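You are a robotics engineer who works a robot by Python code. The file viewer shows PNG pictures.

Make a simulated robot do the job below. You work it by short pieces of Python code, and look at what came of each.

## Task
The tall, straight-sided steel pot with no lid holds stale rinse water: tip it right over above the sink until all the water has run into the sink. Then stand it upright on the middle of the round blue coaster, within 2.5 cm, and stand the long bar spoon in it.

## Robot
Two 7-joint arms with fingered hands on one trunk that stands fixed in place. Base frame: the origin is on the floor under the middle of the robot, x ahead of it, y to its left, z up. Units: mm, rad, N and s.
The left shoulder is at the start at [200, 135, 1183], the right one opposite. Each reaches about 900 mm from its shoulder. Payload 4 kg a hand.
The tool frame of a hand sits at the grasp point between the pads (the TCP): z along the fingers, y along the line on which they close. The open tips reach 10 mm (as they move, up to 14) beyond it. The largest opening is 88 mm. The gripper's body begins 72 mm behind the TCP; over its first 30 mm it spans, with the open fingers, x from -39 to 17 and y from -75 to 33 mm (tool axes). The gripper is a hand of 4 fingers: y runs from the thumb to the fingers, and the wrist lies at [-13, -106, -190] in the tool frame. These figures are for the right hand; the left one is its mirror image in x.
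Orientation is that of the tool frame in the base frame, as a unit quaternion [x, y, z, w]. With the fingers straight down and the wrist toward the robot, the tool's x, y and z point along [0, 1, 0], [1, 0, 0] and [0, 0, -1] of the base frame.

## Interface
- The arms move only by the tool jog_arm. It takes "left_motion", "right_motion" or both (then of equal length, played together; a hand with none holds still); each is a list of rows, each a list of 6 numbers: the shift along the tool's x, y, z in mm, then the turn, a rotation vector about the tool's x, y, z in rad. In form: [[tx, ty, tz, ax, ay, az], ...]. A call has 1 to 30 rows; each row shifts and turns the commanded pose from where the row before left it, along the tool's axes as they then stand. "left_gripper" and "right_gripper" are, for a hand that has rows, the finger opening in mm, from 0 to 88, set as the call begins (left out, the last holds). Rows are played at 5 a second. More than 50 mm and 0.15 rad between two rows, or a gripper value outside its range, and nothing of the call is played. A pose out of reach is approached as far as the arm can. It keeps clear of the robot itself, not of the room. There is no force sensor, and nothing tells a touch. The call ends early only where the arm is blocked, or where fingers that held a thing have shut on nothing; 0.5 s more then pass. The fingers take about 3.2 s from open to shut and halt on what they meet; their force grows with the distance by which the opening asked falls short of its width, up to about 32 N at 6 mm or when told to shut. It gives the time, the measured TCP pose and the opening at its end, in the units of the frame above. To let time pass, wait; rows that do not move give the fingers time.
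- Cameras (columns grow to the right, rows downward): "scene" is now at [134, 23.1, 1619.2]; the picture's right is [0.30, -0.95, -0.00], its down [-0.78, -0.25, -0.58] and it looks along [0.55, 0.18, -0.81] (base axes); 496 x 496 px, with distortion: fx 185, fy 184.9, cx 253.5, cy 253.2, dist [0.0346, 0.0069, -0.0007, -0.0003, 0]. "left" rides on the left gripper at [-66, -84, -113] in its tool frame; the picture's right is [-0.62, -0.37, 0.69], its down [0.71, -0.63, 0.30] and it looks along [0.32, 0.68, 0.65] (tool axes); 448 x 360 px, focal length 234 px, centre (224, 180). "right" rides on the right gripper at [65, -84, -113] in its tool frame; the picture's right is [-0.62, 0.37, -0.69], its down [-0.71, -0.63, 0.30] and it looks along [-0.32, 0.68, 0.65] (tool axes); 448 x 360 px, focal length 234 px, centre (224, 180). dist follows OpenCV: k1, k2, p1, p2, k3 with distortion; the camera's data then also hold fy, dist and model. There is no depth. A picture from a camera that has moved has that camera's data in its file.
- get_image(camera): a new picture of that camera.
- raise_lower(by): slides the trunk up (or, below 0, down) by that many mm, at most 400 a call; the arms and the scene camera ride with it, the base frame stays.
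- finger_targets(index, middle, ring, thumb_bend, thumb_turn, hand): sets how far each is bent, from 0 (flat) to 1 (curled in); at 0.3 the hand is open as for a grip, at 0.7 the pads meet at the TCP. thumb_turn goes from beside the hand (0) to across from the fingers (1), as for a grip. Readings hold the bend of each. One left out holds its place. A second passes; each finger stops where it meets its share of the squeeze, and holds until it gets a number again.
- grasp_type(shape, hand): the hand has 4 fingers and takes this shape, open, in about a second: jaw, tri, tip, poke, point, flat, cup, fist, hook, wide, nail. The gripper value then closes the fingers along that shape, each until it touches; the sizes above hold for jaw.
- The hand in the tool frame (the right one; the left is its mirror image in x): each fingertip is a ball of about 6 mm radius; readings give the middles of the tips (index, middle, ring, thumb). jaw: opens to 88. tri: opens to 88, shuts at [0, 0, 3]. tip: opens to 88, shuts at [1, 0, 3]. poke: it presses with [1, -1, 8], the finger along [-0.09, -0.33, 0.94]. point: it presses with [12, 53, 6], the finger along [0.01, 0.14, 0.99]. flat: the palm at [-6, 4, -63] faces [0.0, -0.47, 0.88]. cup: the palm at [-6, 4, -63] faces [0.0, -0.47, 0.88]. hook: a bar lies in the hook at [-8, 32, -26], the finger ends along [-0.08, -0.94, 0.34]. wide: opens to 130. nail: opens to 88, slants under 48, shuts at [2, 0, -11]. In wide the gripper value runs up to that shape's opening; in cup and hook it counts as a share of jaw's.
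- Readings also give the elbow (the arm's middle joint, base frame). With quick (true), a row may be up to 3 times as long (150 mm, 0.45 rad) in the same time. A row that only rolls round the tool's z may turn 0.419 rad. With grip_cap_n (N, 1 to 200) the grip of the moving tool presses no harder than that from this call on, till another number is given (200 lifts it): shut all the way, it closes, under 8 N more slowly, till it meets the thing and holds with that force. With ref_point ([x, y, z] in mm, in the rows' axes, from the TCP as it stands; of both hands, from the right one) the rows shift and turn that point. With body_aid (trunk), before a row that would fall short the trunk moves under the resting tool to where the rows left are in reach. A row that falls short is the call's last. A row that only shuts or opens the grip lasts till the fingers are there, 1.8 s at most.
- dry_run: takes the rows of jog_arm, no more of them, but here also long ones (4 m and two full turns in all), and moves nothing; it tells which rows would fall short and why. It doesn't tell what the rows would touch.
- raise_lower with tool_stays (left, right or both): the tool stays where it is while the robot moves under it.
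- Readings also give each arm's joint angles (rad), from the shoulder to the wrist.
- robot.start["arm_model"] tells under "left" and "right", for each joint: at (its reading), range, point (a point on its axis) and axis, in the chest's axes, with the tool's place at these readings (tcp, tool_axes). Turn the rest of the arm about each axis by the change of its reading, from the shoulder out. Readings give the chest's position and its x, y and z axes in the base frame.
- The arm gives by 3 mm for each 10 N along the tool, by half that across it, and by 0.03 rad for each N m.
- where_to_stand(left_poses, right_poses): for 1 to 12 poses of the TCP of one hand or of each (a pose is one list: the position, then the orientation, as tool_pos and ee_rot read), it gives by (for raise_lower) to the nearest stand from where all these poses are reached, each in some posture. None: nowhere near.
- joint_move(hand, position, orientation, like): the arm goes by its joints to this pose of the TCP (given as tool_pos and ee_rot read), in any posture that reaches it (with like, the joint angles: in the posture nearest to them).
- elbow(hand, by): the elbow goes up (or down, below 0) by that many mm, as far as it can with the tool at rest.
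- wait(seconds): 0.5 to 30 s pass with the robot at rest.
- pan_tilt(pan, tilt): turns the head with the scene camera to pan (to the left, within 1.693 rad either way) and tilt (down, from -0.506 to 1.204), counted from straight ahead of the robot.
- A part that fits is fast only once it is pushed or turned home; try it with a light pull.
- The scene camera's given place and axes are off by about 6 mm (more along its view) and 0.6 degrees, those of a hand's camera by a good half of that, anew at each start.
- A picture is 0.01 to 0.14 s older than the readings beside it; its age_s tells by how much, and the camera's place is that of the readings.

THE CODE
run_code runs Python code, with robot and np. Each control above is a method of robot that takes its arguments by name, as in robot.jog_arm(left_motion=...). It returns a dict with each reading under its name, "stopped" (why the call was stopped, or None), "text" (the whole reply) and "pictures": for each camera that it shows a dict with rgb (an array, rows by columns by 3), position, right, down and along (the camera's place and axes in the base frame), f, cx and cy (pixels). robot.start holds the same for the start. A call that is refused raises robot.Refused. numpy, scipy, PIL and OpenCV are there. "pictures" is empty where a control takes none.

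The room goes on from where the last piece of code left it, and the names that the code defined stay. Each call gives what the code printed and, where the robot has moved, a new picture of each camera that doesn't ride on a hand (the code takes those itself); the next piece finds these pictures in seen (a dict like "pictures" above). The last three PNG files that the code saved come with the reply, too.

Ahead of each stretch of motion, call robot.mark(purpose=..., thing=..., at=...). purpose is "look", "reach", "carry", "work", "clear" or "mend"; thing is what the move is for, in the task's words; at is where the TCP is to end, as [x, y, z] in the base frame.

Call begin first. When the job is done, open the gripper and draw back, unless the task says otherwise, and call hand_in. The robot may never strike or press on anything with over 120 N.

Request:
begin()

```text
The code runs in /workdir/runs/start0.
time: 0.0
left_tool_pos: [547.8, 259.2, 1250.1]
left_ee_rot: [0.707, 0.707, -0.001, 0.0]
left_gripper_width: 87.7
left_shape: jaw
left_bend: [0.3, 0.3, 0.3, 0.3, 0.97]
left_fingertips: [[-5.0, 48.6, 1.7], [9.5, 50.2, 3.1], [22.6, 49.9, 0.1], [0.0, -49.9, 0.6]]
left_joint angles: [-0.007, -0.204, -0.449, 2.196, 0.342, 0.569, -0.696]
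left_elbow: [161.0, 152.4, 1542.6]
right_tool_pos: [482.6, -105.9, 1233.7]
right_ee_rot: [0.707, 0.707, 0.0, -0.001]
right_gripper_width: 87.5
right_shape: jaw
right_bend: [0.3, 0.3, 0.3, 0.3, 0.97]
right_fingertips: [[5.3, 49.5, 2.1], [-8.3, 49.6, 3.2], [-22.7, 49.7, 0.1], [-0.1, -50.2, 1.2]]
right_joint angles: [-0.099, -0.469, -0.005, 2.466, -0.122, 0.506, 0.182]
right_elbow: [68.3, -148.0, 1521.6]
trunk travel left (down, up): [-638.0, 132.0]
chest position: [201.1, -0.3, 1182.1]
chest axes: [[1.0, 0.0002, -0.0009], [-0.0002, 1.0, -0.0001], [0.0009, 0.0001, 1.0]]
head pan, tilt: [0.305, 0.949]
at 0 s; pictures: scene
```

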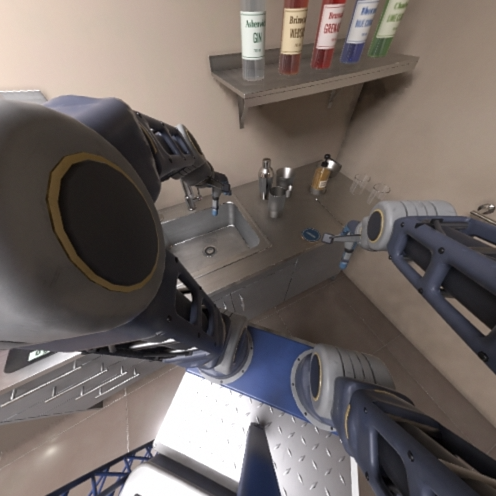

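```python
from PIL import Image
import json
print(robot.start.keys())
print(robot.start['arm_model'])
def save(p,name,scale=2,crop=None):
    im=Image.fromarray(p['rgb'])
    if crop: im=im.crop(crop)
    im=im.resize((int(im.width*scale),int(im.height*scale)),Image.LANCZOS); im.save(name)
P0={}
for c in ['scene','left','right']:
    r=robot.get_image(camera=c); p=r['pictures'][c]; P0[c]=p
    print(c,{k:v for k,v in p.items() if k!='rgb'})
save(P0['scene'],'s.png',5,(200,130,400,290))
save(P0['left'],'l.png'); save(P0['right'],'r.png')
```

```text
dict_keys(['stopped', 'text', 'time', 'left_tool_pos', 'left_ee_rot', 'left_gripper_width', 'left_shape', 'left_bend', 'left_fingertips', 'left_joint angles', 'left_elbow', 'right_tool_pos', 'right_ee_rot', 'right_gripper_width', 'right_shape', 'right_bend', 'right_fingertips', 'right_joint angles', 'right_elbow', 'trunk travel left (down, up)', 'chest position', 'chest axes', 'head pan, tilt', 'pictures', 'arm_model'])
{'left': {'at': [-0.0075, -0.2049, -0.44872, 2.19545, 0.34243, 0.56898, -0.69586], 'range': [[-2.16421, 2.16421], [-1.46608, 2.05949], [-2.56563, 2.56563], [0.03491, 2.56563], [-2.86234, 2.86234], [-2.00713, 2.00713], [-3.00197, 3.00197]], 'point': [[-0.9, 134.9, -149.5], [-1.1, 134.9, 0.5], [-23.1, 135.1, 106.3], [-41.9, 151.2, 360.1], [56.7, 195.9, 350.2], [238.8, 271.0, 258.2], [280.9, 271.0, 202.3]], 'axis': [[-0.0009, -0.0001, 1.0], [0.0075, 1.0, 0.0001], [0.2043, -0.0014, -0.9789], [-0.418, 0.9041, -0.0886], [-0.8375, -0.3457, 0.4232], [-0.5119, 0.7674, -0.3861], [-0.6025, -0.0003, 0.7981]], 'slides': [False, False, False, False, False, False, False], 'tcp': [344.8, 258.5, 68.5], 'tool_axes': [[-0.0002, 1.0, 0.0001], [1.0, 0.0002, 0.0008], [0.0008, 0.0001, -1.0]]}, 'right': {'at': [-0.09931, -0.47019, -0.00436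, 2.46528, -0.12165, 0.50615, 0.18134], 'range': [[-2.16421, 2.16421], [-1.46608, 2.05949], [-2.56563, 2.56563], [0.03491, 2.56563], [-2.86234, 2.86234], [-2.00713, 2.00713], [-3.00197, 3.00197]], 'point': [[-0.9, -135.1, -149.6], [-1.1, -135.1, 0.4], [-49.9, -140.0, 96.8], [-131.0, -148.2, 338.4], [-23.1, -137.9, 330.1], [174.2, -118.8, 240.8], [216.3, -118.8, 185.0]], 'axis': [[0.0009, 0.0001, -1.0], [-0.0991, 0.9951, 0.0], [-0.4517, -0.045, 0.891], [-0.0952, 0.9955, 0.002], [0.9075, 0.0876, -0.4108], [-0.1442, 0.9836, -0.1087], [0.6025, 0.0001, -0.7982]], 'slides': [False, False, False, False, False, False, False], 'tcp': [280.2, -106.2, 51.1], 'tool_axes': [[-0.0002, 1.0, 0.0], [1.0, 0.0002, 0.0008], [0.0008, 0.0, -1.0]]}}
scene {'position': array([ 134. ,   23.1, 1619.2]), 'right': array([ 3.014e-01, -9.535e-01, -2.000e-04]), 'down': array([-0.776 , -0.2452, -0.5811]), 'along': array([ 0.554 ,  0.1753, -0.8138]), 'f': 185.0, 'cx': 253.5, 'cy': 253.2, 'fy': 184.9, 'dist': array([ 0.0346,  0.0069, -0.0007, -0.0003,  0.    ]), 'model': 'radial', 'age_s': 0.021}
left {'position': array([ 462.6,  194.2, 1362.5]), 'right': array([-0.3688, -0.6208, -0.6919]), 'down': array([-0.6325,  0.7129, -0.3025]), 'along': array([ 0.6811,  0.3262, -0.6556]), 'f': 233.7, 'cx': 224.0, 'cy': 180.0, 'age_s': 0.045}
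right {'position': array([ 399.2,  -40.5, 1343.7]), 'right': array([ 0.3693, -0.6206,  0.6916]), 'down': array([-0.6311, -0.7139, -0.3035]), 'along': array([ 0.6821, -0.3245, -0.6553]), 'f': 233.7, 'cx': 224.0, 'cy': 180.0, 'age_s': 0.021}
at 0 s; pictures: s.png, l.png, r.png
```

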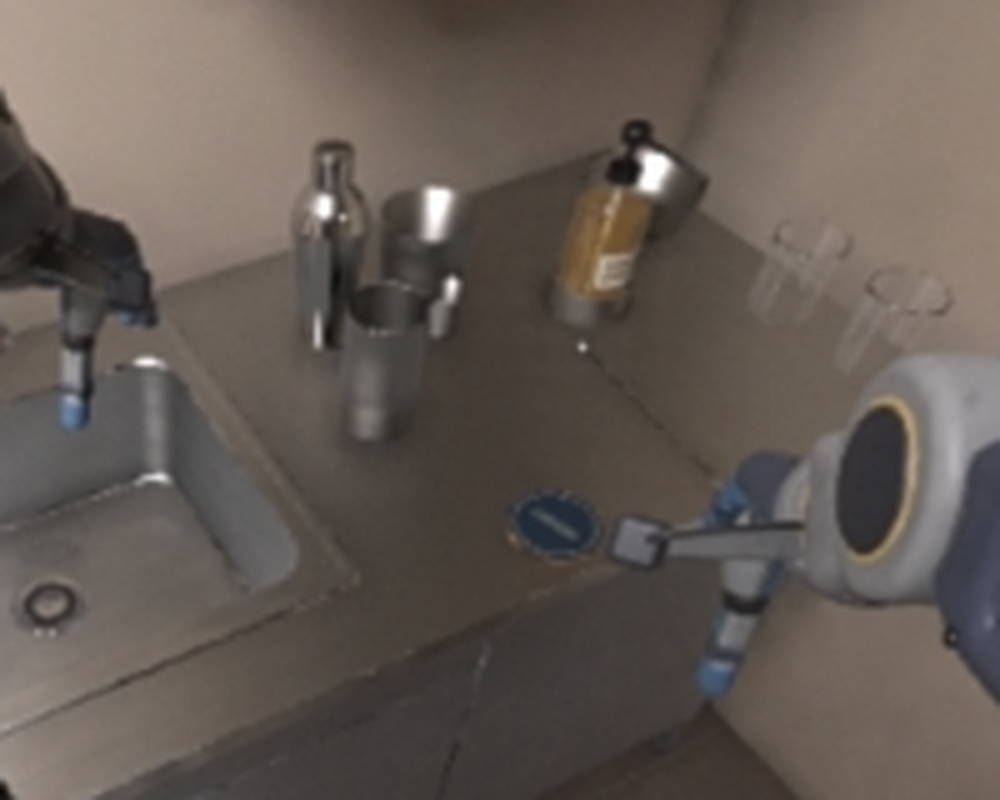

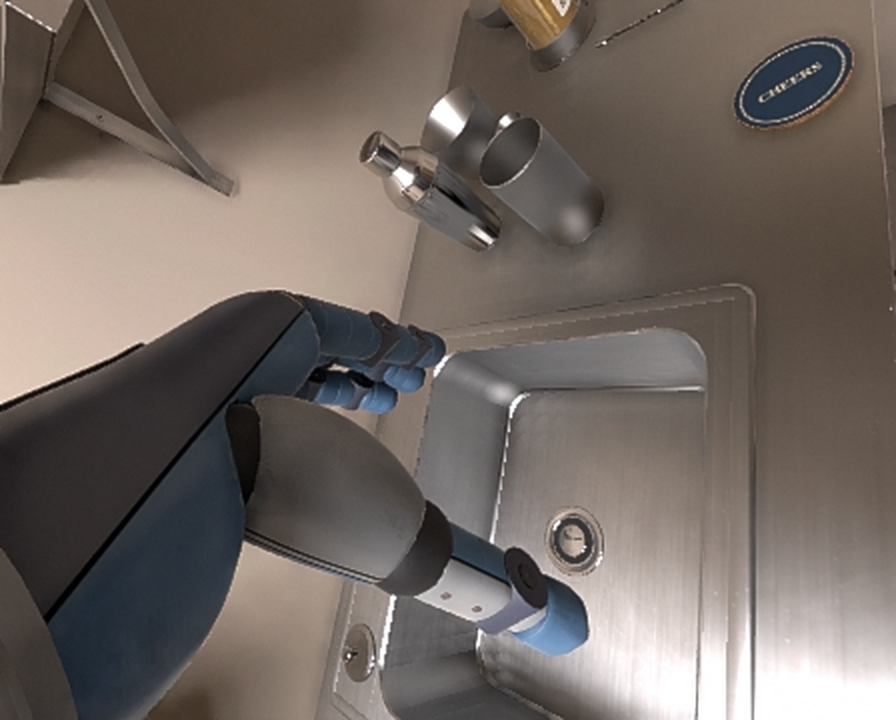

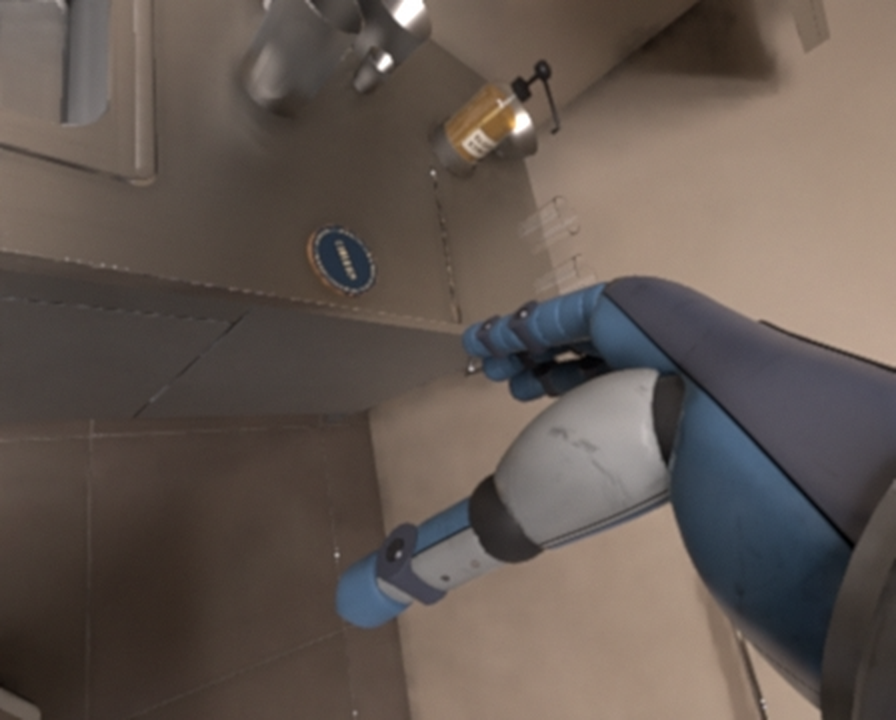

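```python
import cv2
from scipy.spatial.transform import Rotation as Rot
def ray(p,u,v):
    if 'dist' in p:
        K=np.array([[p['f'],0,p['cx']],[0,p['fy'],p['cy']],[0,0,1]])
        x,y=cv2.undistortPoints(np.array([[[u,v]]],float),K,p['dist'])[0,0]
    else: x,y=(u-p['cx'])/p['f'],(v-p['cy'])/p['f']
    d=x*p['right']+y*p['down']+p['along']; return p['position'],d/np.linalg.norm(d)
def proj(p,X):
    X=np.atleast_2d(X)-p['position']
    c=np.stack([X@p['right'],X@p['down'],X@p['along']],1)
    if 'dist' in p:
        K=np.array([[p['f'],0,p['cx']],[0,p['fy'],p['cy']],[0,0,1]])
        return cv2.projectPoints(c.reshape(-1,1,3),np.zeros(3),np.zeros(3),K,p['dist'])[0].reshape(-1,2)
    return np.stack([p['cx']+p['f']*c[:,0]/c[:,2],p['cy']+p['f']*c[:,1]/c[:,2]],1)
def tri(obs):
    A=np.zeros((3,3));b=np.zeros(3);rs=[ray(*o) for o in obs]
    for o,d in rs:
        M=np.eye(3)-np.outer(d,d);A+=M;b+=M@o
    X=np.linalg.solve(A,b)
    return X.round(1),[round(float(np.linalg.norm(np.cross(X-o,d))),1) for o,d in rs]
def onz(p,u,v,z):
    o,d=ray(p,u,v); return o+d*(z-o[2])/d[2]
def gridcrop(p,name,crop,s,step=10,pts=None,gain=1):
    im=Image.fromarray(np.clip(p['rgb'].astype(float)*gain,0,255).astype(np.uint8)).crop(crop); im=np.array(im.resize((im.width*s,im.height*s),Image.BICUBIC))
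    for u in range(-(-crop[0]//step)*step,crop[2],step):
        x=int((u-crop[0]+.5)*s); cv2.line(im,(x,0),(x,8),(255,255,0),1); cv2.putText(im,str(u),(x-10,20),0,.35,(255,255,0),1)
        for v in range(-(-crop[1]//step)*step,crop[3],step):
            y=int((v-crop[1]+.5)*s); cv2.circle(im,(x,y),1,(255,255,0),-1)
    for v in range(-(-crop[1]//step)*step,crop[3],step):
        y=int((v-crop[1]+.5)*s); cv2.putText(im,str(v),(0,y+4),0,.35,(255,255,0),1)
    if pts is not None:
        for u,v in proj(p,pts):
            cv2.circle(im,(int((u-crop[0]+.5)*s),int((v-crop[1]+.5)*s)),1,(255,0,0),-1)
    Image.fromarray(im).save(name)
gridcrop(P0['scene'],'s.png',(240,145,370,260),8,gain=1.5)
gridcrop(P0['left'],'l.png',(170,0,448,190),4,gain=1.3)
gridcrop(P0['right'],'r.png',(50,0,300,210),4,gain=1.5)
```

```text
at 0 s; pictures: s.png, l.png, r.png
```

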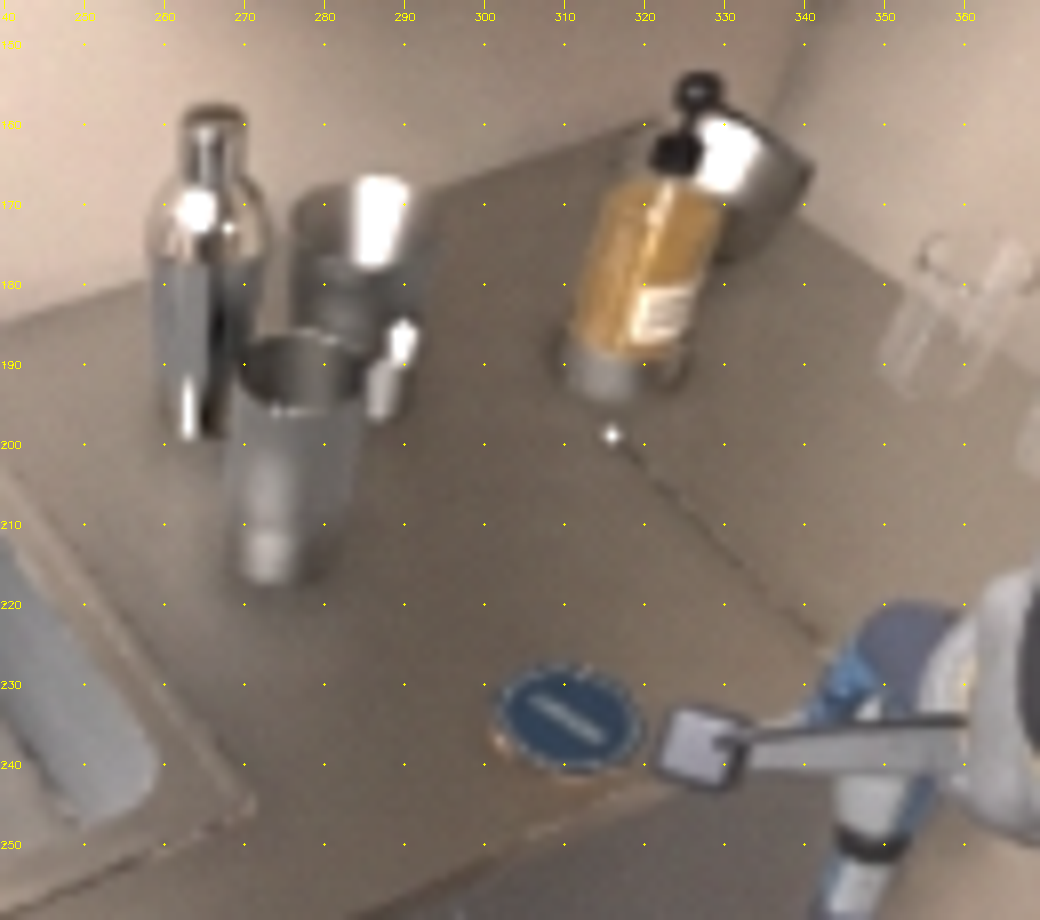

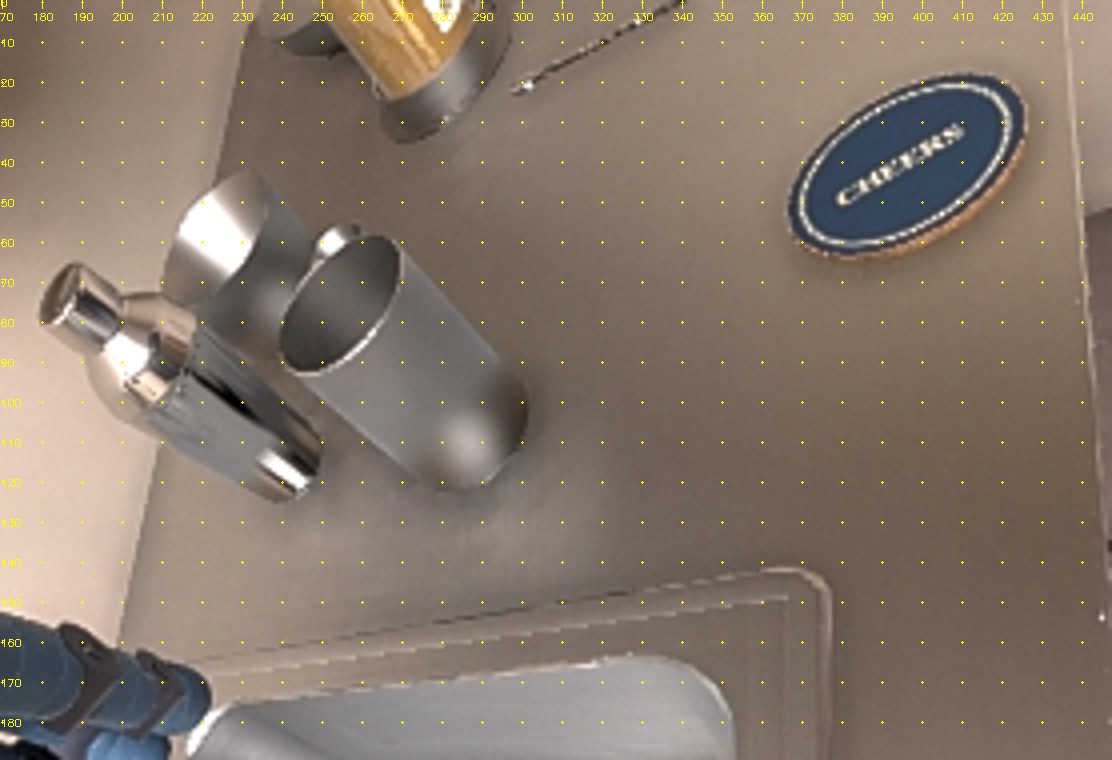

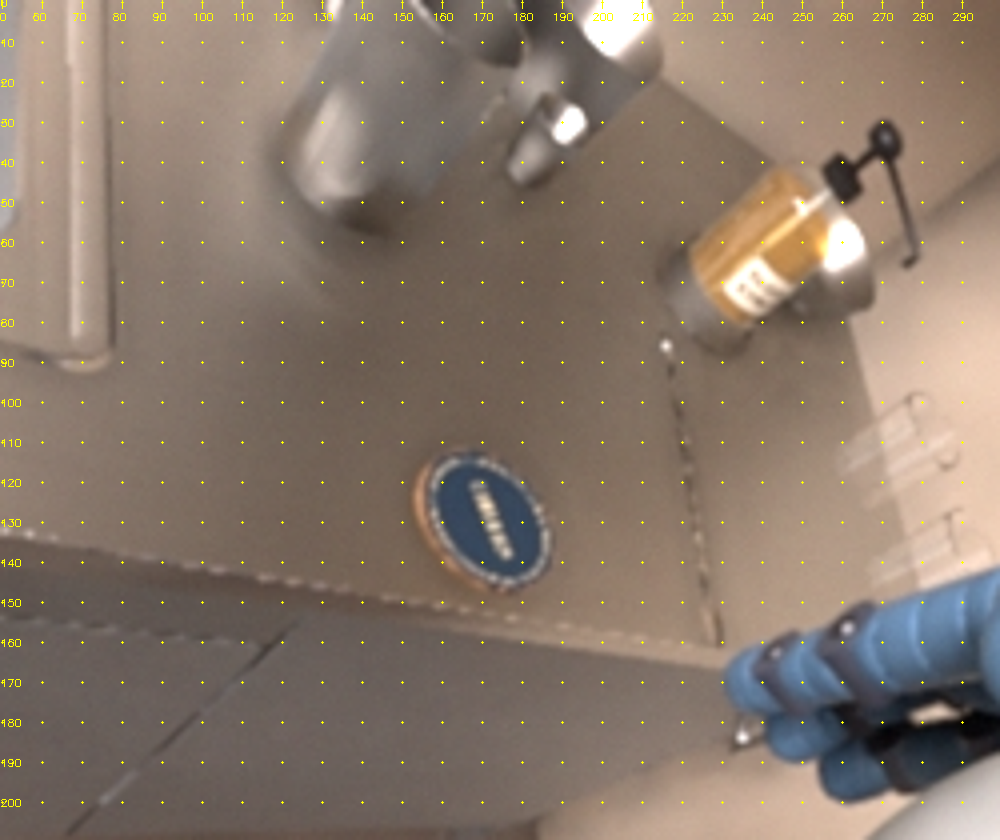

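```python
S,L,R=P0['scene'],P0['left'],P0['right']
print('coaster',tri([(S,310.3,234.2),(L,394.7,40.3),(R,172,129.3)]),tri([(L,394.7,40.3),(R,172,129.3)]))
print('pot rim',tri([(S,277.5,191),(L,254.8,75.5)]))
print('spoon far',tri([(S,316,198.8),(L,301,21),(R,216,85.7)]))
print('shaker top',tri([(S,266.3,159.5),(L,185.5,72.5)]))
print('tin top',tri([(S,285.3,172.5),(L,223.5,59)]))
print('jigger top',tri([(S,289,186.5),(L,253.5,60.5),(R,189.5,29)]))
print('drain',tri([(S,210,250.7),(L,287,270)]))
print('sink corner',tri([(S,271,246),(L,375,143),(R,76,91)]))
```

```text
coaster (array([825.3, -61.1, 908.8]), [6.2, 2.2, 4.2]) (array([823.5, -58.6, 915.2]), [0.4, 0.4])
pot rim (array([ 956. ,  153. , 1027.6]), [4.5, 4.5])
spoon far (array([1132. ,  -54.8,  899. ]), [8.5, 4.9, 3.7])
shaker top (array([1040.6,  246.2, 1132.7]), [6.1, 6.1])
tin top (array([1192. ,  160.1,  995.2]), [8.0, 8.0])
jigger top (array([1106.1,  114.2,  961.8]), [4.3, 4.9, 1.6])
drain (array([695.2, 486.2, 703.5]), [5.5, 5.5])
sink corner (array([702.5, 111.4, 898. ]), [8.1, 0.7, 8.8])
at 0 s; pictures: none, as the robot has not moved
```

```python
def ortho(p,z,name=None,xr=(400,1400),yr=(-450,800),res=1.25,gain=1.3,step=100):
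    xs=np.arange(xr[1],xr[0],-res);ys=np.arange(yr[1],yr[0],-res)
    X,Y=np.meshgrid(xs,ys,indexing='ij');W=np.stack([X,Y,np.full_like(X,z)],-1).reshape(-1,3)
    uv=proj(p,W); uv[(W-p['position'])@p['along']<10]=-100
    uv=uv.reshape(len(xs),len(ys),2).astype(np.float32)
    im=cv2.remap(p['rgb'],uv[...,0],uv[...,1],cv2.INTER_CUBIC)
    im=np.clip(im*float(gain),0,255).astype(np.uint8)
    for x in range(-(-xr[0]//step)*step,xr[1],step):
        for y in range(-(-yr[0]//step)*step,yr[1],step):
            c=(int((yr[1]-y)/res),int((xr[1]-x)/res)); cv2.circle(im,c,2,(255,255,0),-1); cv2.putText(im,f'{x},{y}',(c[0]+2,c[1]-3),0,.3,(255,255,0),1)
    if name: Image.fromarray(im).save(name)
    return im
ortho(S,907,'s.png');ortho(L,907,'l.png');ortho(R,907,'r.png')
```

```text
at 0 s; pictures: s.png, l.png, r.png
```

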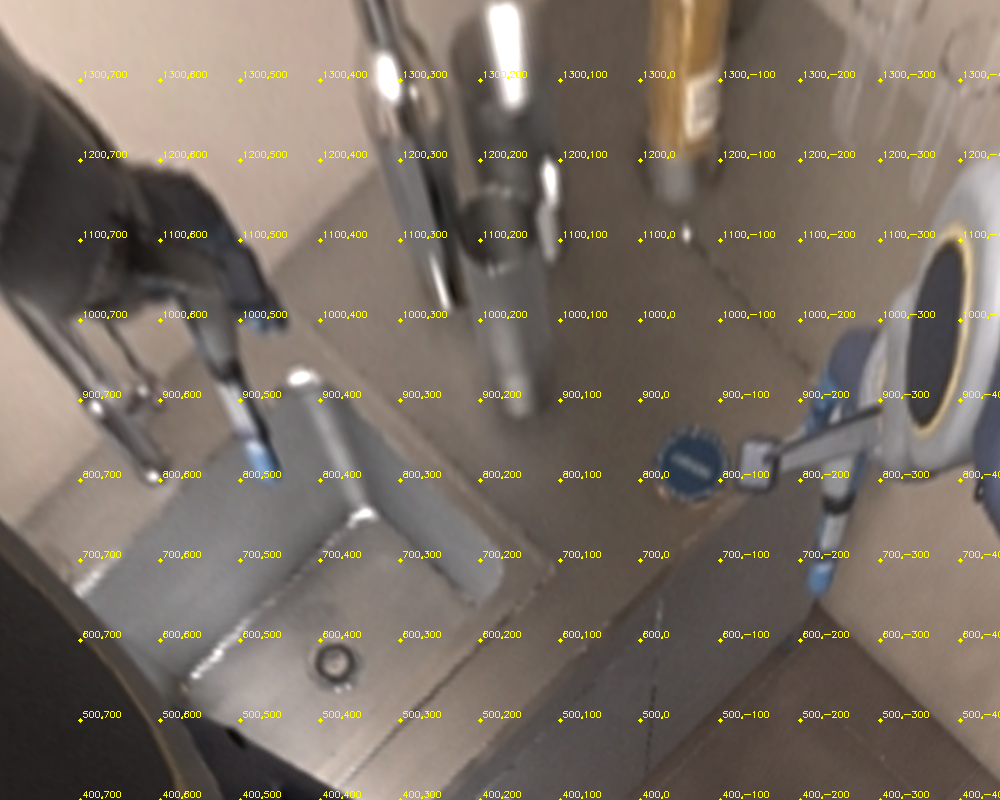

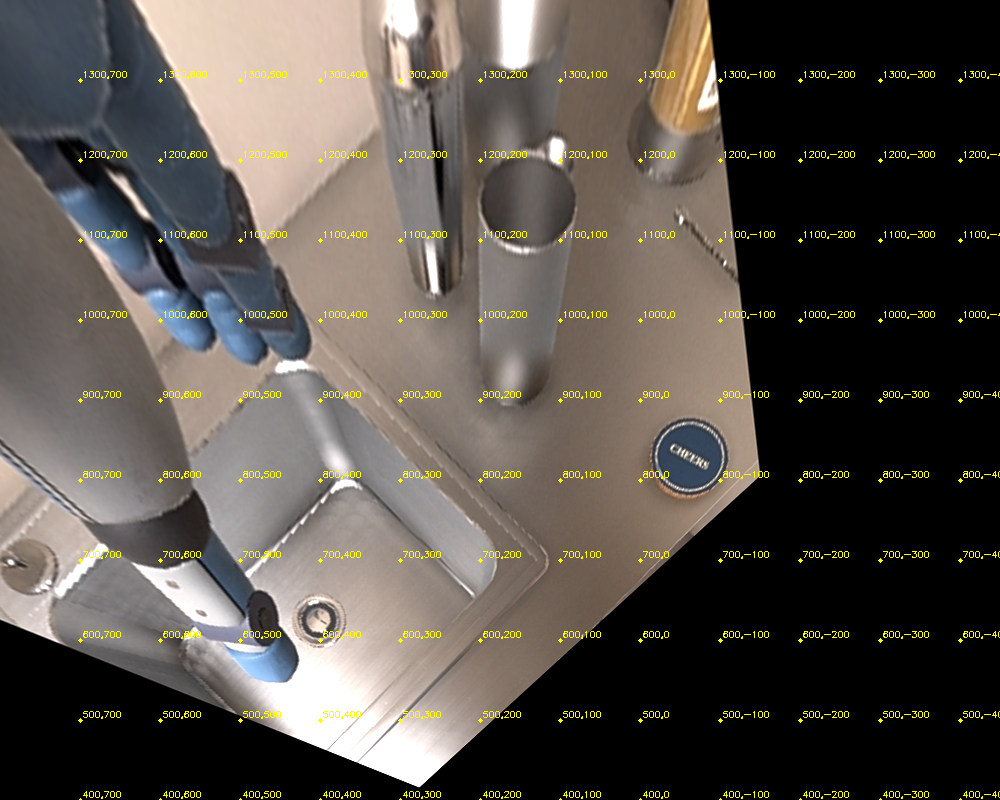

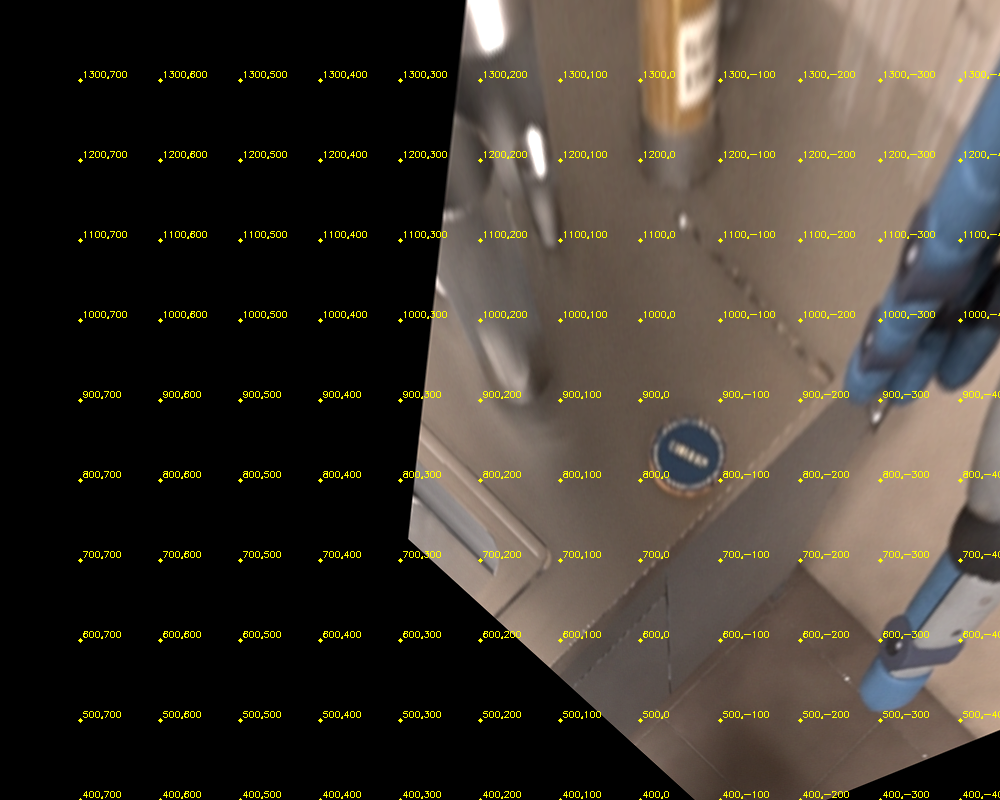

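```python
st=robot.start
def pose(r,h): return np.array(r[h+'_tool_pos'],float),Rot.from_quat(r[h+'_ee_rot']).as_matrix()
def toolortho(p,T,x,name,res=0.25,circ=None):
    t,Rm=T
    zs=np.arange(60,-120,-res);ys=np.arange(-110,110,res)
    Z,Y=np.meshgrid(zs,ys,indexing='ij');W=np.stack([np.full_like(Z,x),Y,Z],-1).reshape(-1,3)@Rm.T+t
    uv=proj(p,W); uv[(W-p['position'])@p['along']<10]=-100
    uv=uv.reshape(len(zs),len(ys),2).astype(np.float32)
    im=cv2.remap(p['rgb'],uv[...,0],uv[...,1],cv2.INTER_CUBIC)
    for z in range(-100,60,20):
        for y in range(-100,110,20):
            c=(int((y+110)/res),int((60-z)/res)); cv2.circle(im,c,2,(255,255,0),-1); cv2.putText(im,f'{y},{z}',(c[0]+2,c[1]-3),0,.33,(255,255,0),1)
    if circ: cv2.circle(im,(int((circ[0]+110)/res),int((60-circ[1])/res)),int(circ[2]/res),(255,0,0),1)
    Image.fromarray(im).save(name)
toolortho(L,pose(st,'left'),-3,'l.png',circ=(0,-5,40))
gridcrop(L,'s.png',(280,0,350,40),14,gain=1.3)
gridcrop(R,'r.png',(195,70,265,200),8,gain=1.5)
```

```text
at 0 s; pictures: l.png, s.png, r.png
```

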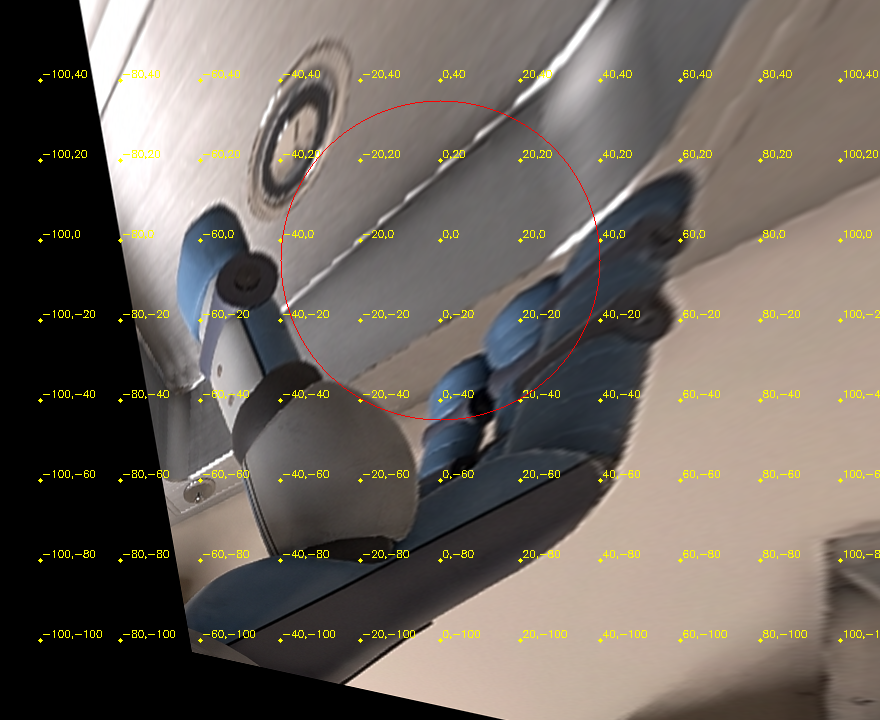

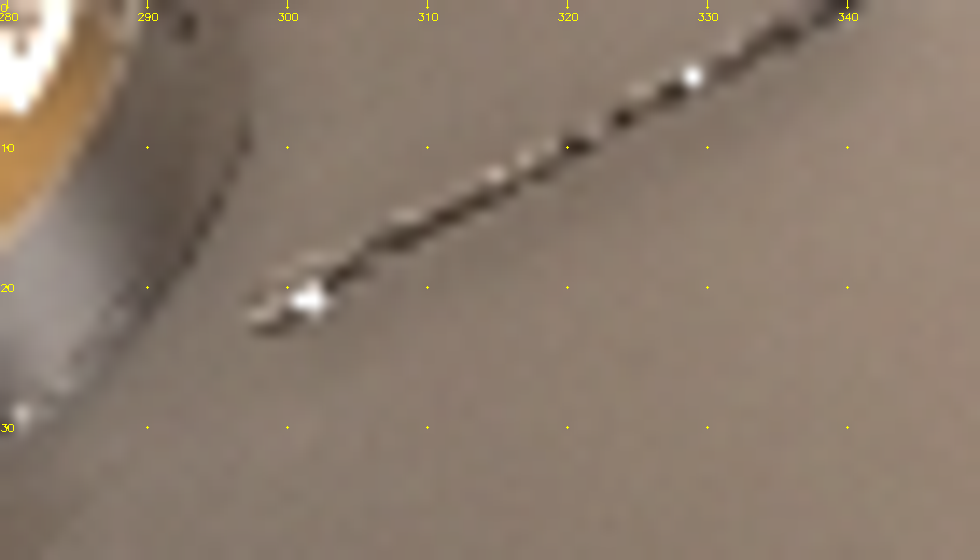

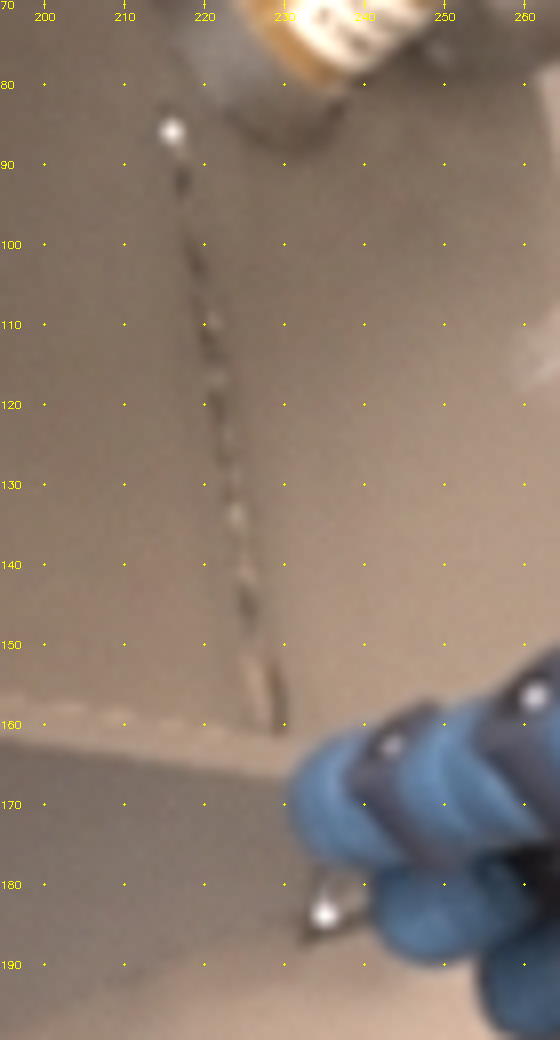

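```python
from scipy.optimize import least_squares
AM=st['arm_model']
def fk(h,q,chest=None,full=False):
    m=AM[h]; chest=np.array(st['chest position']) if chest is None else np.array(chest)
    Rm=np.eye(3);t=np.zeros(3);pts=[]
    for i in range(7):
        a=np.array(m['axis'][i]);a/=np.linalg.norm(a);p=np.array(m['point'][i])
        pts.append(Rm@p+t+chest)
        Ri=Rot.from_rotvec(a*(q[i]-m['at'][i])).as_matrix()
        t=t+Rm@(p-Ri@p);Rm=Rm@Ri
    T=(Rm@np.array(m['tcp'])+t+chest,Rm@np.array(m['tool_axes']).T)
    return (T,np.array(pts)) if full else T
for h in ['left','right']:
    T,pts=fk(h,st[h+'_joint angles'],full=True);print(h,T[0],st[h+'_tool_pos']);print(pts.round())
    q=np.array(st[h+'_joint angles'])
    for e in [0.035,0.2,0.4,0.6,0.8,1.0]:
        q[3]=e;T,pts=fk(h,q,full=True);print(e,np.linalg.norm(pts[5]-pts[1]).round(1),end='; ')
    print()
def circ(c,r,n=60):
    a=np.linspace(0,2*np.pi,n,endpoint=False);return np.array(c)+np.stack([r*np.cos(a),r*np.sin(a),0*a],1)
def cyl(x,y,z0,z1,r): return np.vstack([circ((x,y,z0),r),circ((x,y,z1),r)])
C=cyl(938,156,905,1043,40)
gridcrop(L,'l.png',(225,45,315,135),10,gain=1.3,pts=C)
gridcrop(R,'r.png',(105,0,205,70),10,gain=1.5,pts=C)
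gridcrop(S,'s.png',(255,175,300,225),18,gain=1.5,pts=C)
```

```text
left [ 545.69036982  258.43554813 1250.04271592] [547.8, 259.2, 1250.1]
[[ 200.  135. 1033.]
 [ 200.  135. 1183.]
 [ 178.  135. 1288.]
 [ 160.  151. 1542.]
 [ 258.  196. 1532.]
 [ 440.  271. 1440.]
 [ 482.  271. 1384.]]
0.035 681.2; 0.2 684.0; 0.4 681.2; 0.6 671.6; 0.8 655.3; 1.0 632.6; 
right [ 481.21861436 -106.79480009 1232.58649706] [482.6, -105.9, 1233.7]
[[ 200. -135. 1032.]
 [ 200. -135. 1183.]
 [ 151. -140. 1279.]
 [  70. -148. 1521.]
 [ 178. -138. 1512.]
 [ 376. -119. 1422.]
 [ 418. -119. 1367.]]
0.035 681.3; 0.2 684.1; 0.4 681.3; 0.6 671.7; 0.8 655.4; 1.0 632.6;
at 0 s; pictures: l.png, r.png, s.png
```

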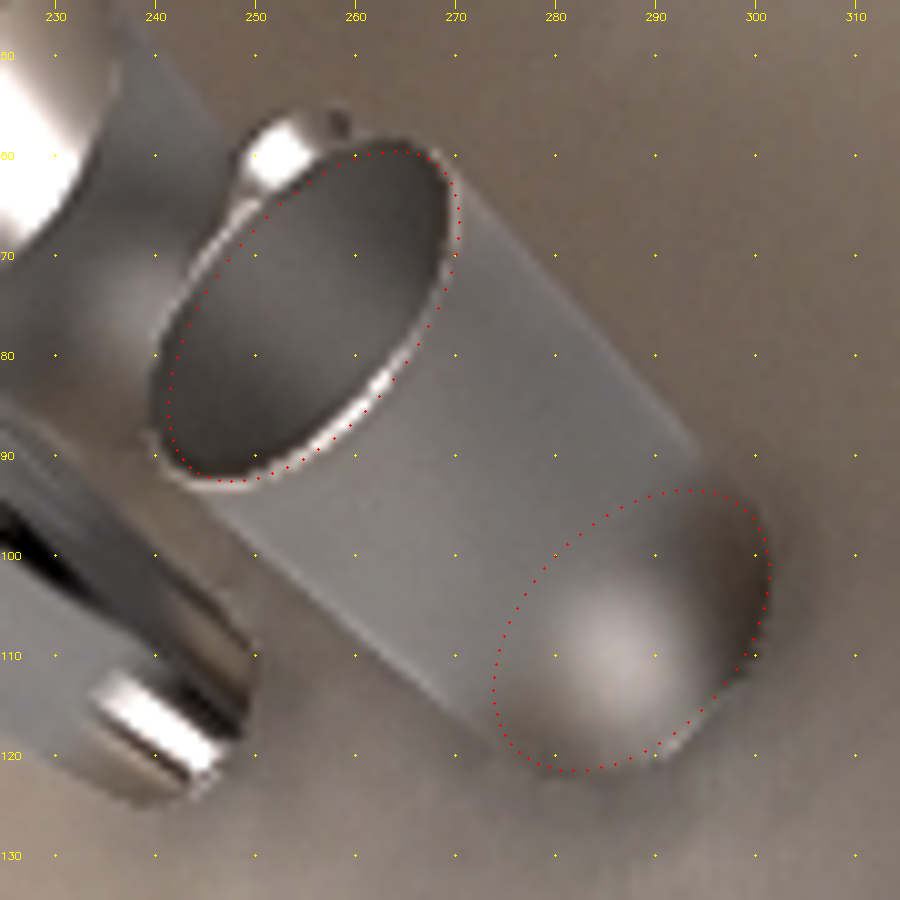

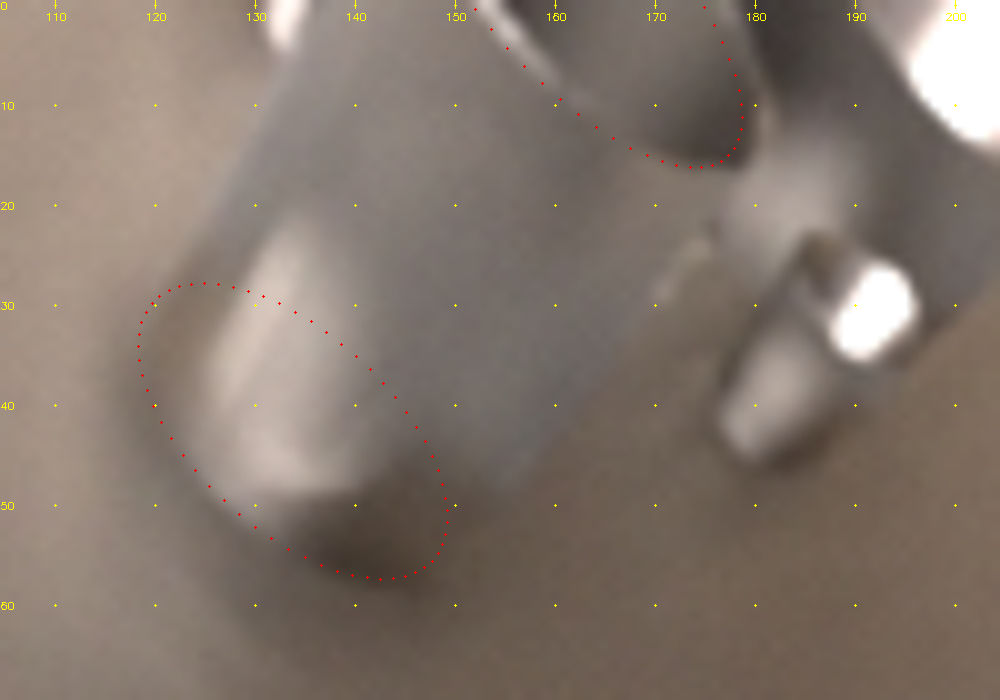

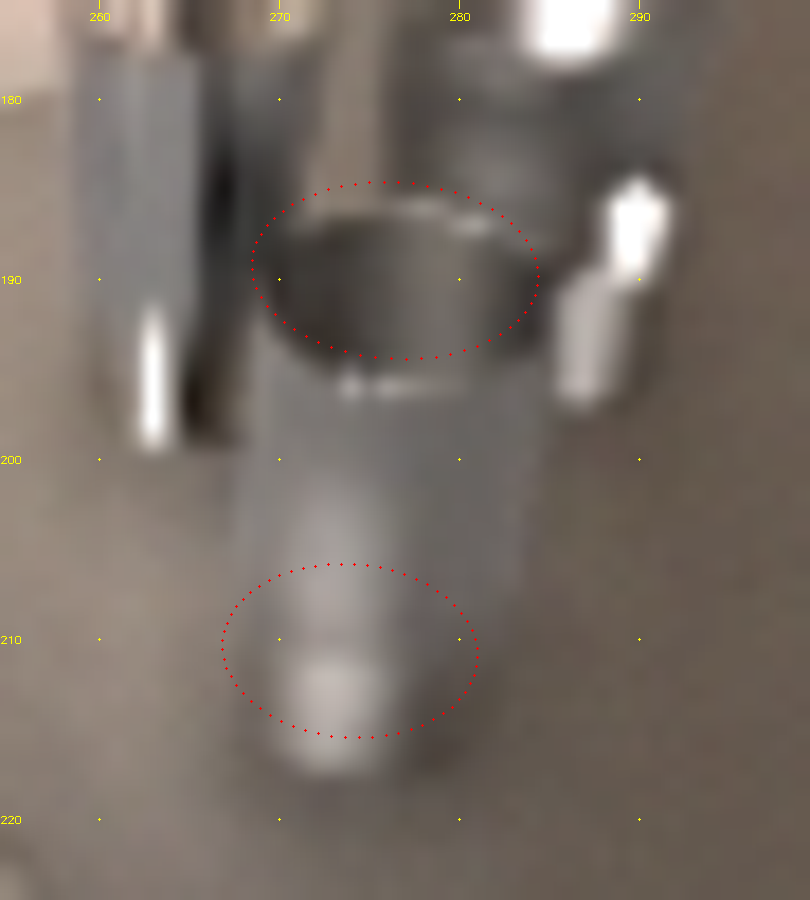

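```python
from scipy.spatial.transform import Slerp, RotationSpline
from scipy.interpolate import CubicSpline, PchipInterpolator
D=np.deg2rad
def Rz(a): return Rot.from_rotvec([0,0,a]).as_matrix()
def Rax(ax,a): ax=np.array(ax,float); return Rot.from_rotvec(ax/np.linalg.norm(ax)*a).as_matrix()
def side(h,psi,pitch):
    z=np.array([np.cos(D(psi))*np.cos(D(pitch)),np.sin(D(psi))*np.cos(D(pitch)),-np.sin(D(pitch))])
    y=np.array([-np.sin(D(psi)),np.cos(D(psi)),0])*(1 if h=='left' else -1)
    return np.stack([np.cross(y,z),y,z],1)
def dense(wps,n=400):
    P=np.array([w[0] for w in wps],float);Rs=Rot.from_matrix([w[1] for w in wps])
    d=[max(np.linalg.norm(P[i+1]-P[i]),300*(Rs[i].inv()*Rs[i+1]).magnitude(),1e-3) for i in range(len(P)-1)]
    u=np.r_[0,np.cumsum(d)];uu=np.linspace(0,u[-1],n)
    PP=PchipInterpolator(u,P)(uu); RR=Slerp(u,Rs)(uu)
    return [(p,r) for p,r in zip(PP,RR.as_matrix())]
def timed(path,v=40,w=0.12,ramp=(2.5,3)):
    P=np.array([p[0] for p in path]);Rs=Rot.from_matrix([p[1] for p in path])
    c=np.maximum(np.linalg.norm(np.diff(P,axis=0),axis=1)/v,(Rs[:-1].inv()*Rs[1:]).magnitude()/w)+1e-9
    u=np.r_[0,np.cumsum(c)];n=1
    while True:
        k=np.arange(n)+.5;sp=np.minimum(1,np.minimum(k/ramp[0],(n-k)/ramp[1]))
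        if sp.sum()>=u[-1]:break
        n+=1
    uu=np.minimum(np.cumsum(sp)/sp.sum()*u[-1],u[-1])
    return [(np.array([np.interp(x,u,P[:,j]) for j in range(3)]),r) for x,r in zip(uu,Slerp(u,Rs)(uu).as_matrix())]
def rows(T0,poses):
    out=[];p,Rm=T0
    for q,Rn in poses:
        out.append([float(x) for x in np.r_[Rm.T@(q-p),Rot.from_matrix(Rm.T@Rn).as_rotvec()]]);p,Rm=q,Rn
    return out
def ik(h,T,q0,chest=None,it=30):
    q=np.array(q0,float);rg=np.array(AM[h]['range'])
    def err(q):
        t,Rm=fk(h,q,chest);return np.r_[(T[0]-t)/300,Rot.from_matrix(T[1]@Rm.T).as_rotvec()]
    for _ in range(it):
        e=err(q)
        if np.linalg.norm(e)<1e-4:break
        J=np.array([(e-err(q+1e-5*np.eye(7)[i]))/1e-5 for i in range(7)]).T
        q=np.clip(q+J.T@np.linalg.solve(J@J.T+1e-4*np.eye(6),e),rg[:,0],rg[:,1])
    return q,np.linalg.norm(err(q))
def sim(h,poses,q0,chest=None,every=3):
    q=q0
    for i,T in enumerate(poses):
        q,e=ik(h,T,q,chest);_,pts=fk(h,q,chest,True)
        if i%every==0 or i==len(poses)-1: print(i,T[0].round(),q.round(2),'err',round(e,3),'elb',pts[3].round(),'wr',pts[5].round())
    return q
pot=np.array([940,156.])
Rg=side('left',-28,15); G=np.r_[pot,990]; pre=G-105*Rg[:,2]+[0,0,10]
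T0=pose(st,'left')
ap=timed(dense([T0,(pre,Rg)]),v=40,w=0.13)
print(len(ap)); q=sim('left',ap+[(G,Rg)],st['left_joint angles'])
Rp=side('left',-12,15);Pp=np.array([660,390,1075.]);ax=np.array([np.cos(D(25)),np.sin(D(25)),-0.1])
seq=timed(dense([(G,Rg),(G+[0,0,60],Rg),(Pp,Rp)]))
q=sim('left',seq,q)
for sg in (1,-1):
    pr=[(Pp,Rax(ax,sg*D(a))@Rp) for a in range(10,171,10)]
    sim('left',pr,q)
    print(robot.dry_run(left_motion=rows(T0,[(pre,Rg),(G,Rg),(G+[0,0,60],Rg),(Pp,Rp)]+pr))['text'])
```

```text
16
0 [ 552.  258. 1247.] [-0.02 -0.18 -0.47  2.19  0.39  0.55 -0.72] err 0.0 elb [ 167.  152. 1543.] wr [ 445.  273. 1435.]
3 [ 612.  247. 1203.] [-0.18  0.01 -0.67  2.25  1.2   0.44 -1.22] err 0.0 elb [ 237.  151. 1543.] wr [ 475.  281. 1369.]
6 [ 680.  235. 1153.] [-0.13  0.3  -0.63  2.27  2.09  0.65 -1.67] err 0.0 elb [ 338.  139. 1518.] wr [ 511.  276. 1284.]
9 [ 748.  222. 1103.] [-0.12  0.6  -0.54  2.21  2.59  0.91 -1.66] err 0.0 elb [ 430.  126. 1462.] wr [ 554.  255. 1195.]
12 [ 816.  210. 1052.] [-0.16  0.88 -0.45  2.04  2.86  1.06 -1.48] err 0.163 elb [ 498.  104. 1387.] wr [ 604.  221. 1106.]
15 [ 850.  204. 1027.] [ 0.31  0.97  0.2   1.93  2.86  1.11 -1.9 ] err 0.352 elb [ 504.  225. 1358.] wr [ 628.  199. 1062.]
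16 [940. 156. 990.] [ 0.66  1.54  1.07  1.52  2.86  0.97 -2.84] err 0.296 elb [ 504.  331. 1176.] wr [ 721.  147. 1025.]
0 [940. 156. 998.] [ 0.73  1.67  1.25  1.53  2.86  0.97 -3.  ] err 0.245 elb [ 490.  346. 1137.] wr [ 722.  148. 1034.]
3 [ 909.  182. 1065.] [ 0.83  1.54  1.3   1.76  2.86  1.14 -3.  ] err 0.423 elb [ 469.  377. 1185.] wr [ 684.  153. 1100.]
6 [ 821.  255. 1072.] [ 1.1   1.49  1.29  2.07  2.86  1.26 -3.  ] err 0.411 elb [ 396.  438. 1200.] wr [ 600.  207. 1108.]
9 [ 733.  329. 1075.] [ 1.38  1.43  1.24  2.28  2.86  1.26 -3.  ] err 0.342 elb [ 304.  480. 1220.] wr [ 520.  268. 1110.]
12 [ 665.  386. 1075.] [ 1.36  0.98  0.84  2.37  2.86  1.2  -2.41] err 0.161 elb [ 293.  435. 1363.] wr [ 459.  321. 1112.]
13 [ 660.  390. 1075.] [ 1.29  0.91  0.74  2.37  2.86  1.21 -2.29] err 0.133 elb [ 307.  417. 1382.] wr [ 454.  325. 1112.]
0 [ 660.  390. 1075.] [ 1.17  0.83  0.61  2.38  2.86  1.24 -2.34] err 0.157 elb [ 330.  390. 1405.] wr [ 456.  322. 1116.]
3 [ 660.  390. 1075.] [ 0.93  0.72  0.38  2.4   2.86  1.31 -2.68] err 0.249 elb [ 367.  337. 1432.] wr [ 460.  309. 1125.]
6 [ 660.  390. 1075.] [ 0.63  0.66  0.09  2.42  2.86  1.38 -3.  ] err 0.336 elb [ 405.  279. 1444.] wr [ 463.  294. 1127.]
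9 [ 660.  390. 1075.] [-0.07  0.8  -0.64  2.44  2.86  1.44 -3.  ] err 0.454 elb [ 481.  137. 1412.] wr [ 463.  279. 1123.]
12 [ 660.  390. 1075.] [-0.46  1.18 -1.07  2.47  2.86  1.45 -3.  ] err 0.581 elb [ 520.   13. 1303.] wr [ 458.  267. 1115.]
15 [ 660.  390. 1075.] [-0.65  1.68 -1.32  2.49  2.86  1.4  -3.  ] err 0.681 elb [ 506.  -53. 1135.] wr [ 450.  263. 1105.]
16 [ 660.  390. 1075.] [-0.69  1.87 -1.4   2.49  2.86  1.37 -2.99] err 0.702 elb [ 488.  -55. 1071.] wr [ 449.  263. 1102.]
left hand would fall short: row 1, 2, 3, 4 (row 1: joint 1, 2 at its end (1 is at the shoulder); short by 8.0 mm and 0.035 rad; another posture of the arm reaches the last pose; with body_aid the robot looks for a place from which the rows are in reach)
left fingertips at the last pose, as now bent (base frame): [[703.0, 369.0, 1072.0], [704.0, 369.0, 1086.0], [702.0, 367.0, 1100.0], [615.0, 414.0, 1075.0]]
0 [ 660.  390. 1075.] [ 1.28  0.92  0.71  2.37  2.86  1.21 -2.1 ] err 0.095 elb [ 310.  417. 1380.] wr [ 454.  327. 1107.]
3 [ 660.  390. 1075.] [ 1.36  1.03  0.79  2.36  2.86  1.19 -1.68] err 0.001 elb [ 294.  444. 1346.] wr [ 452.  328. 1091.]
6 [ 660.  390. 1075.] [ 1.47  1.22  0.93  2.35  2.81  1.17 -1.37] err 0.0 elb [ 266.  475. 1286.] wr [ 454.  320. 1076.]
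9 [ 660.  390. 1075.] [ 1.54  1.43  1.07  2.35  2.78  1.16 -1.09] err 0.0 elb [ 242.  493. 1216.] wr [ 459.  308. 1067.]
12 [ 660.  390. 1075.] [ 1.6   1.65  1.2   2.36  2.77  1.15 -0.82] err 0.0 elb [ 226.  493. 1141.] wr [ 465.  293. 1065.]
15 [ 660.  390. 1075.] [ 1.62  1.87  1.34  2.37  2.8   1.16 -0.56] err 0.0 elb [ 219.  478. 1069.] wr [ 472.  280. 1072.]
16 [ 660.  390. 1075.] [ 1.62  1.94  1.38  2.37  2.81  1.16 -0.48] err 0.0 elb [ 219.  469. 1046.] wr [ 474.  276. 1076.]
left hand would fall short: row 1, 2, 3, 4, 21 (row 1: joint 1, 2 at its end (1 is at the shoulder); short by 8.0 mm and 0.035 rad; another posture of the arm reaches the last pose; with body_aid the robot looks for a place from which the rows are in reach)
left fingertips at the last pose, as now bent (base frame): [[701.0, 370.0, 1059.0], [704.0, 366.0, 1072.0], [704.0, 360.0, 1085.0], [616.0, 413.0, 1089.0]]
at 0 s; pictures: scene
```

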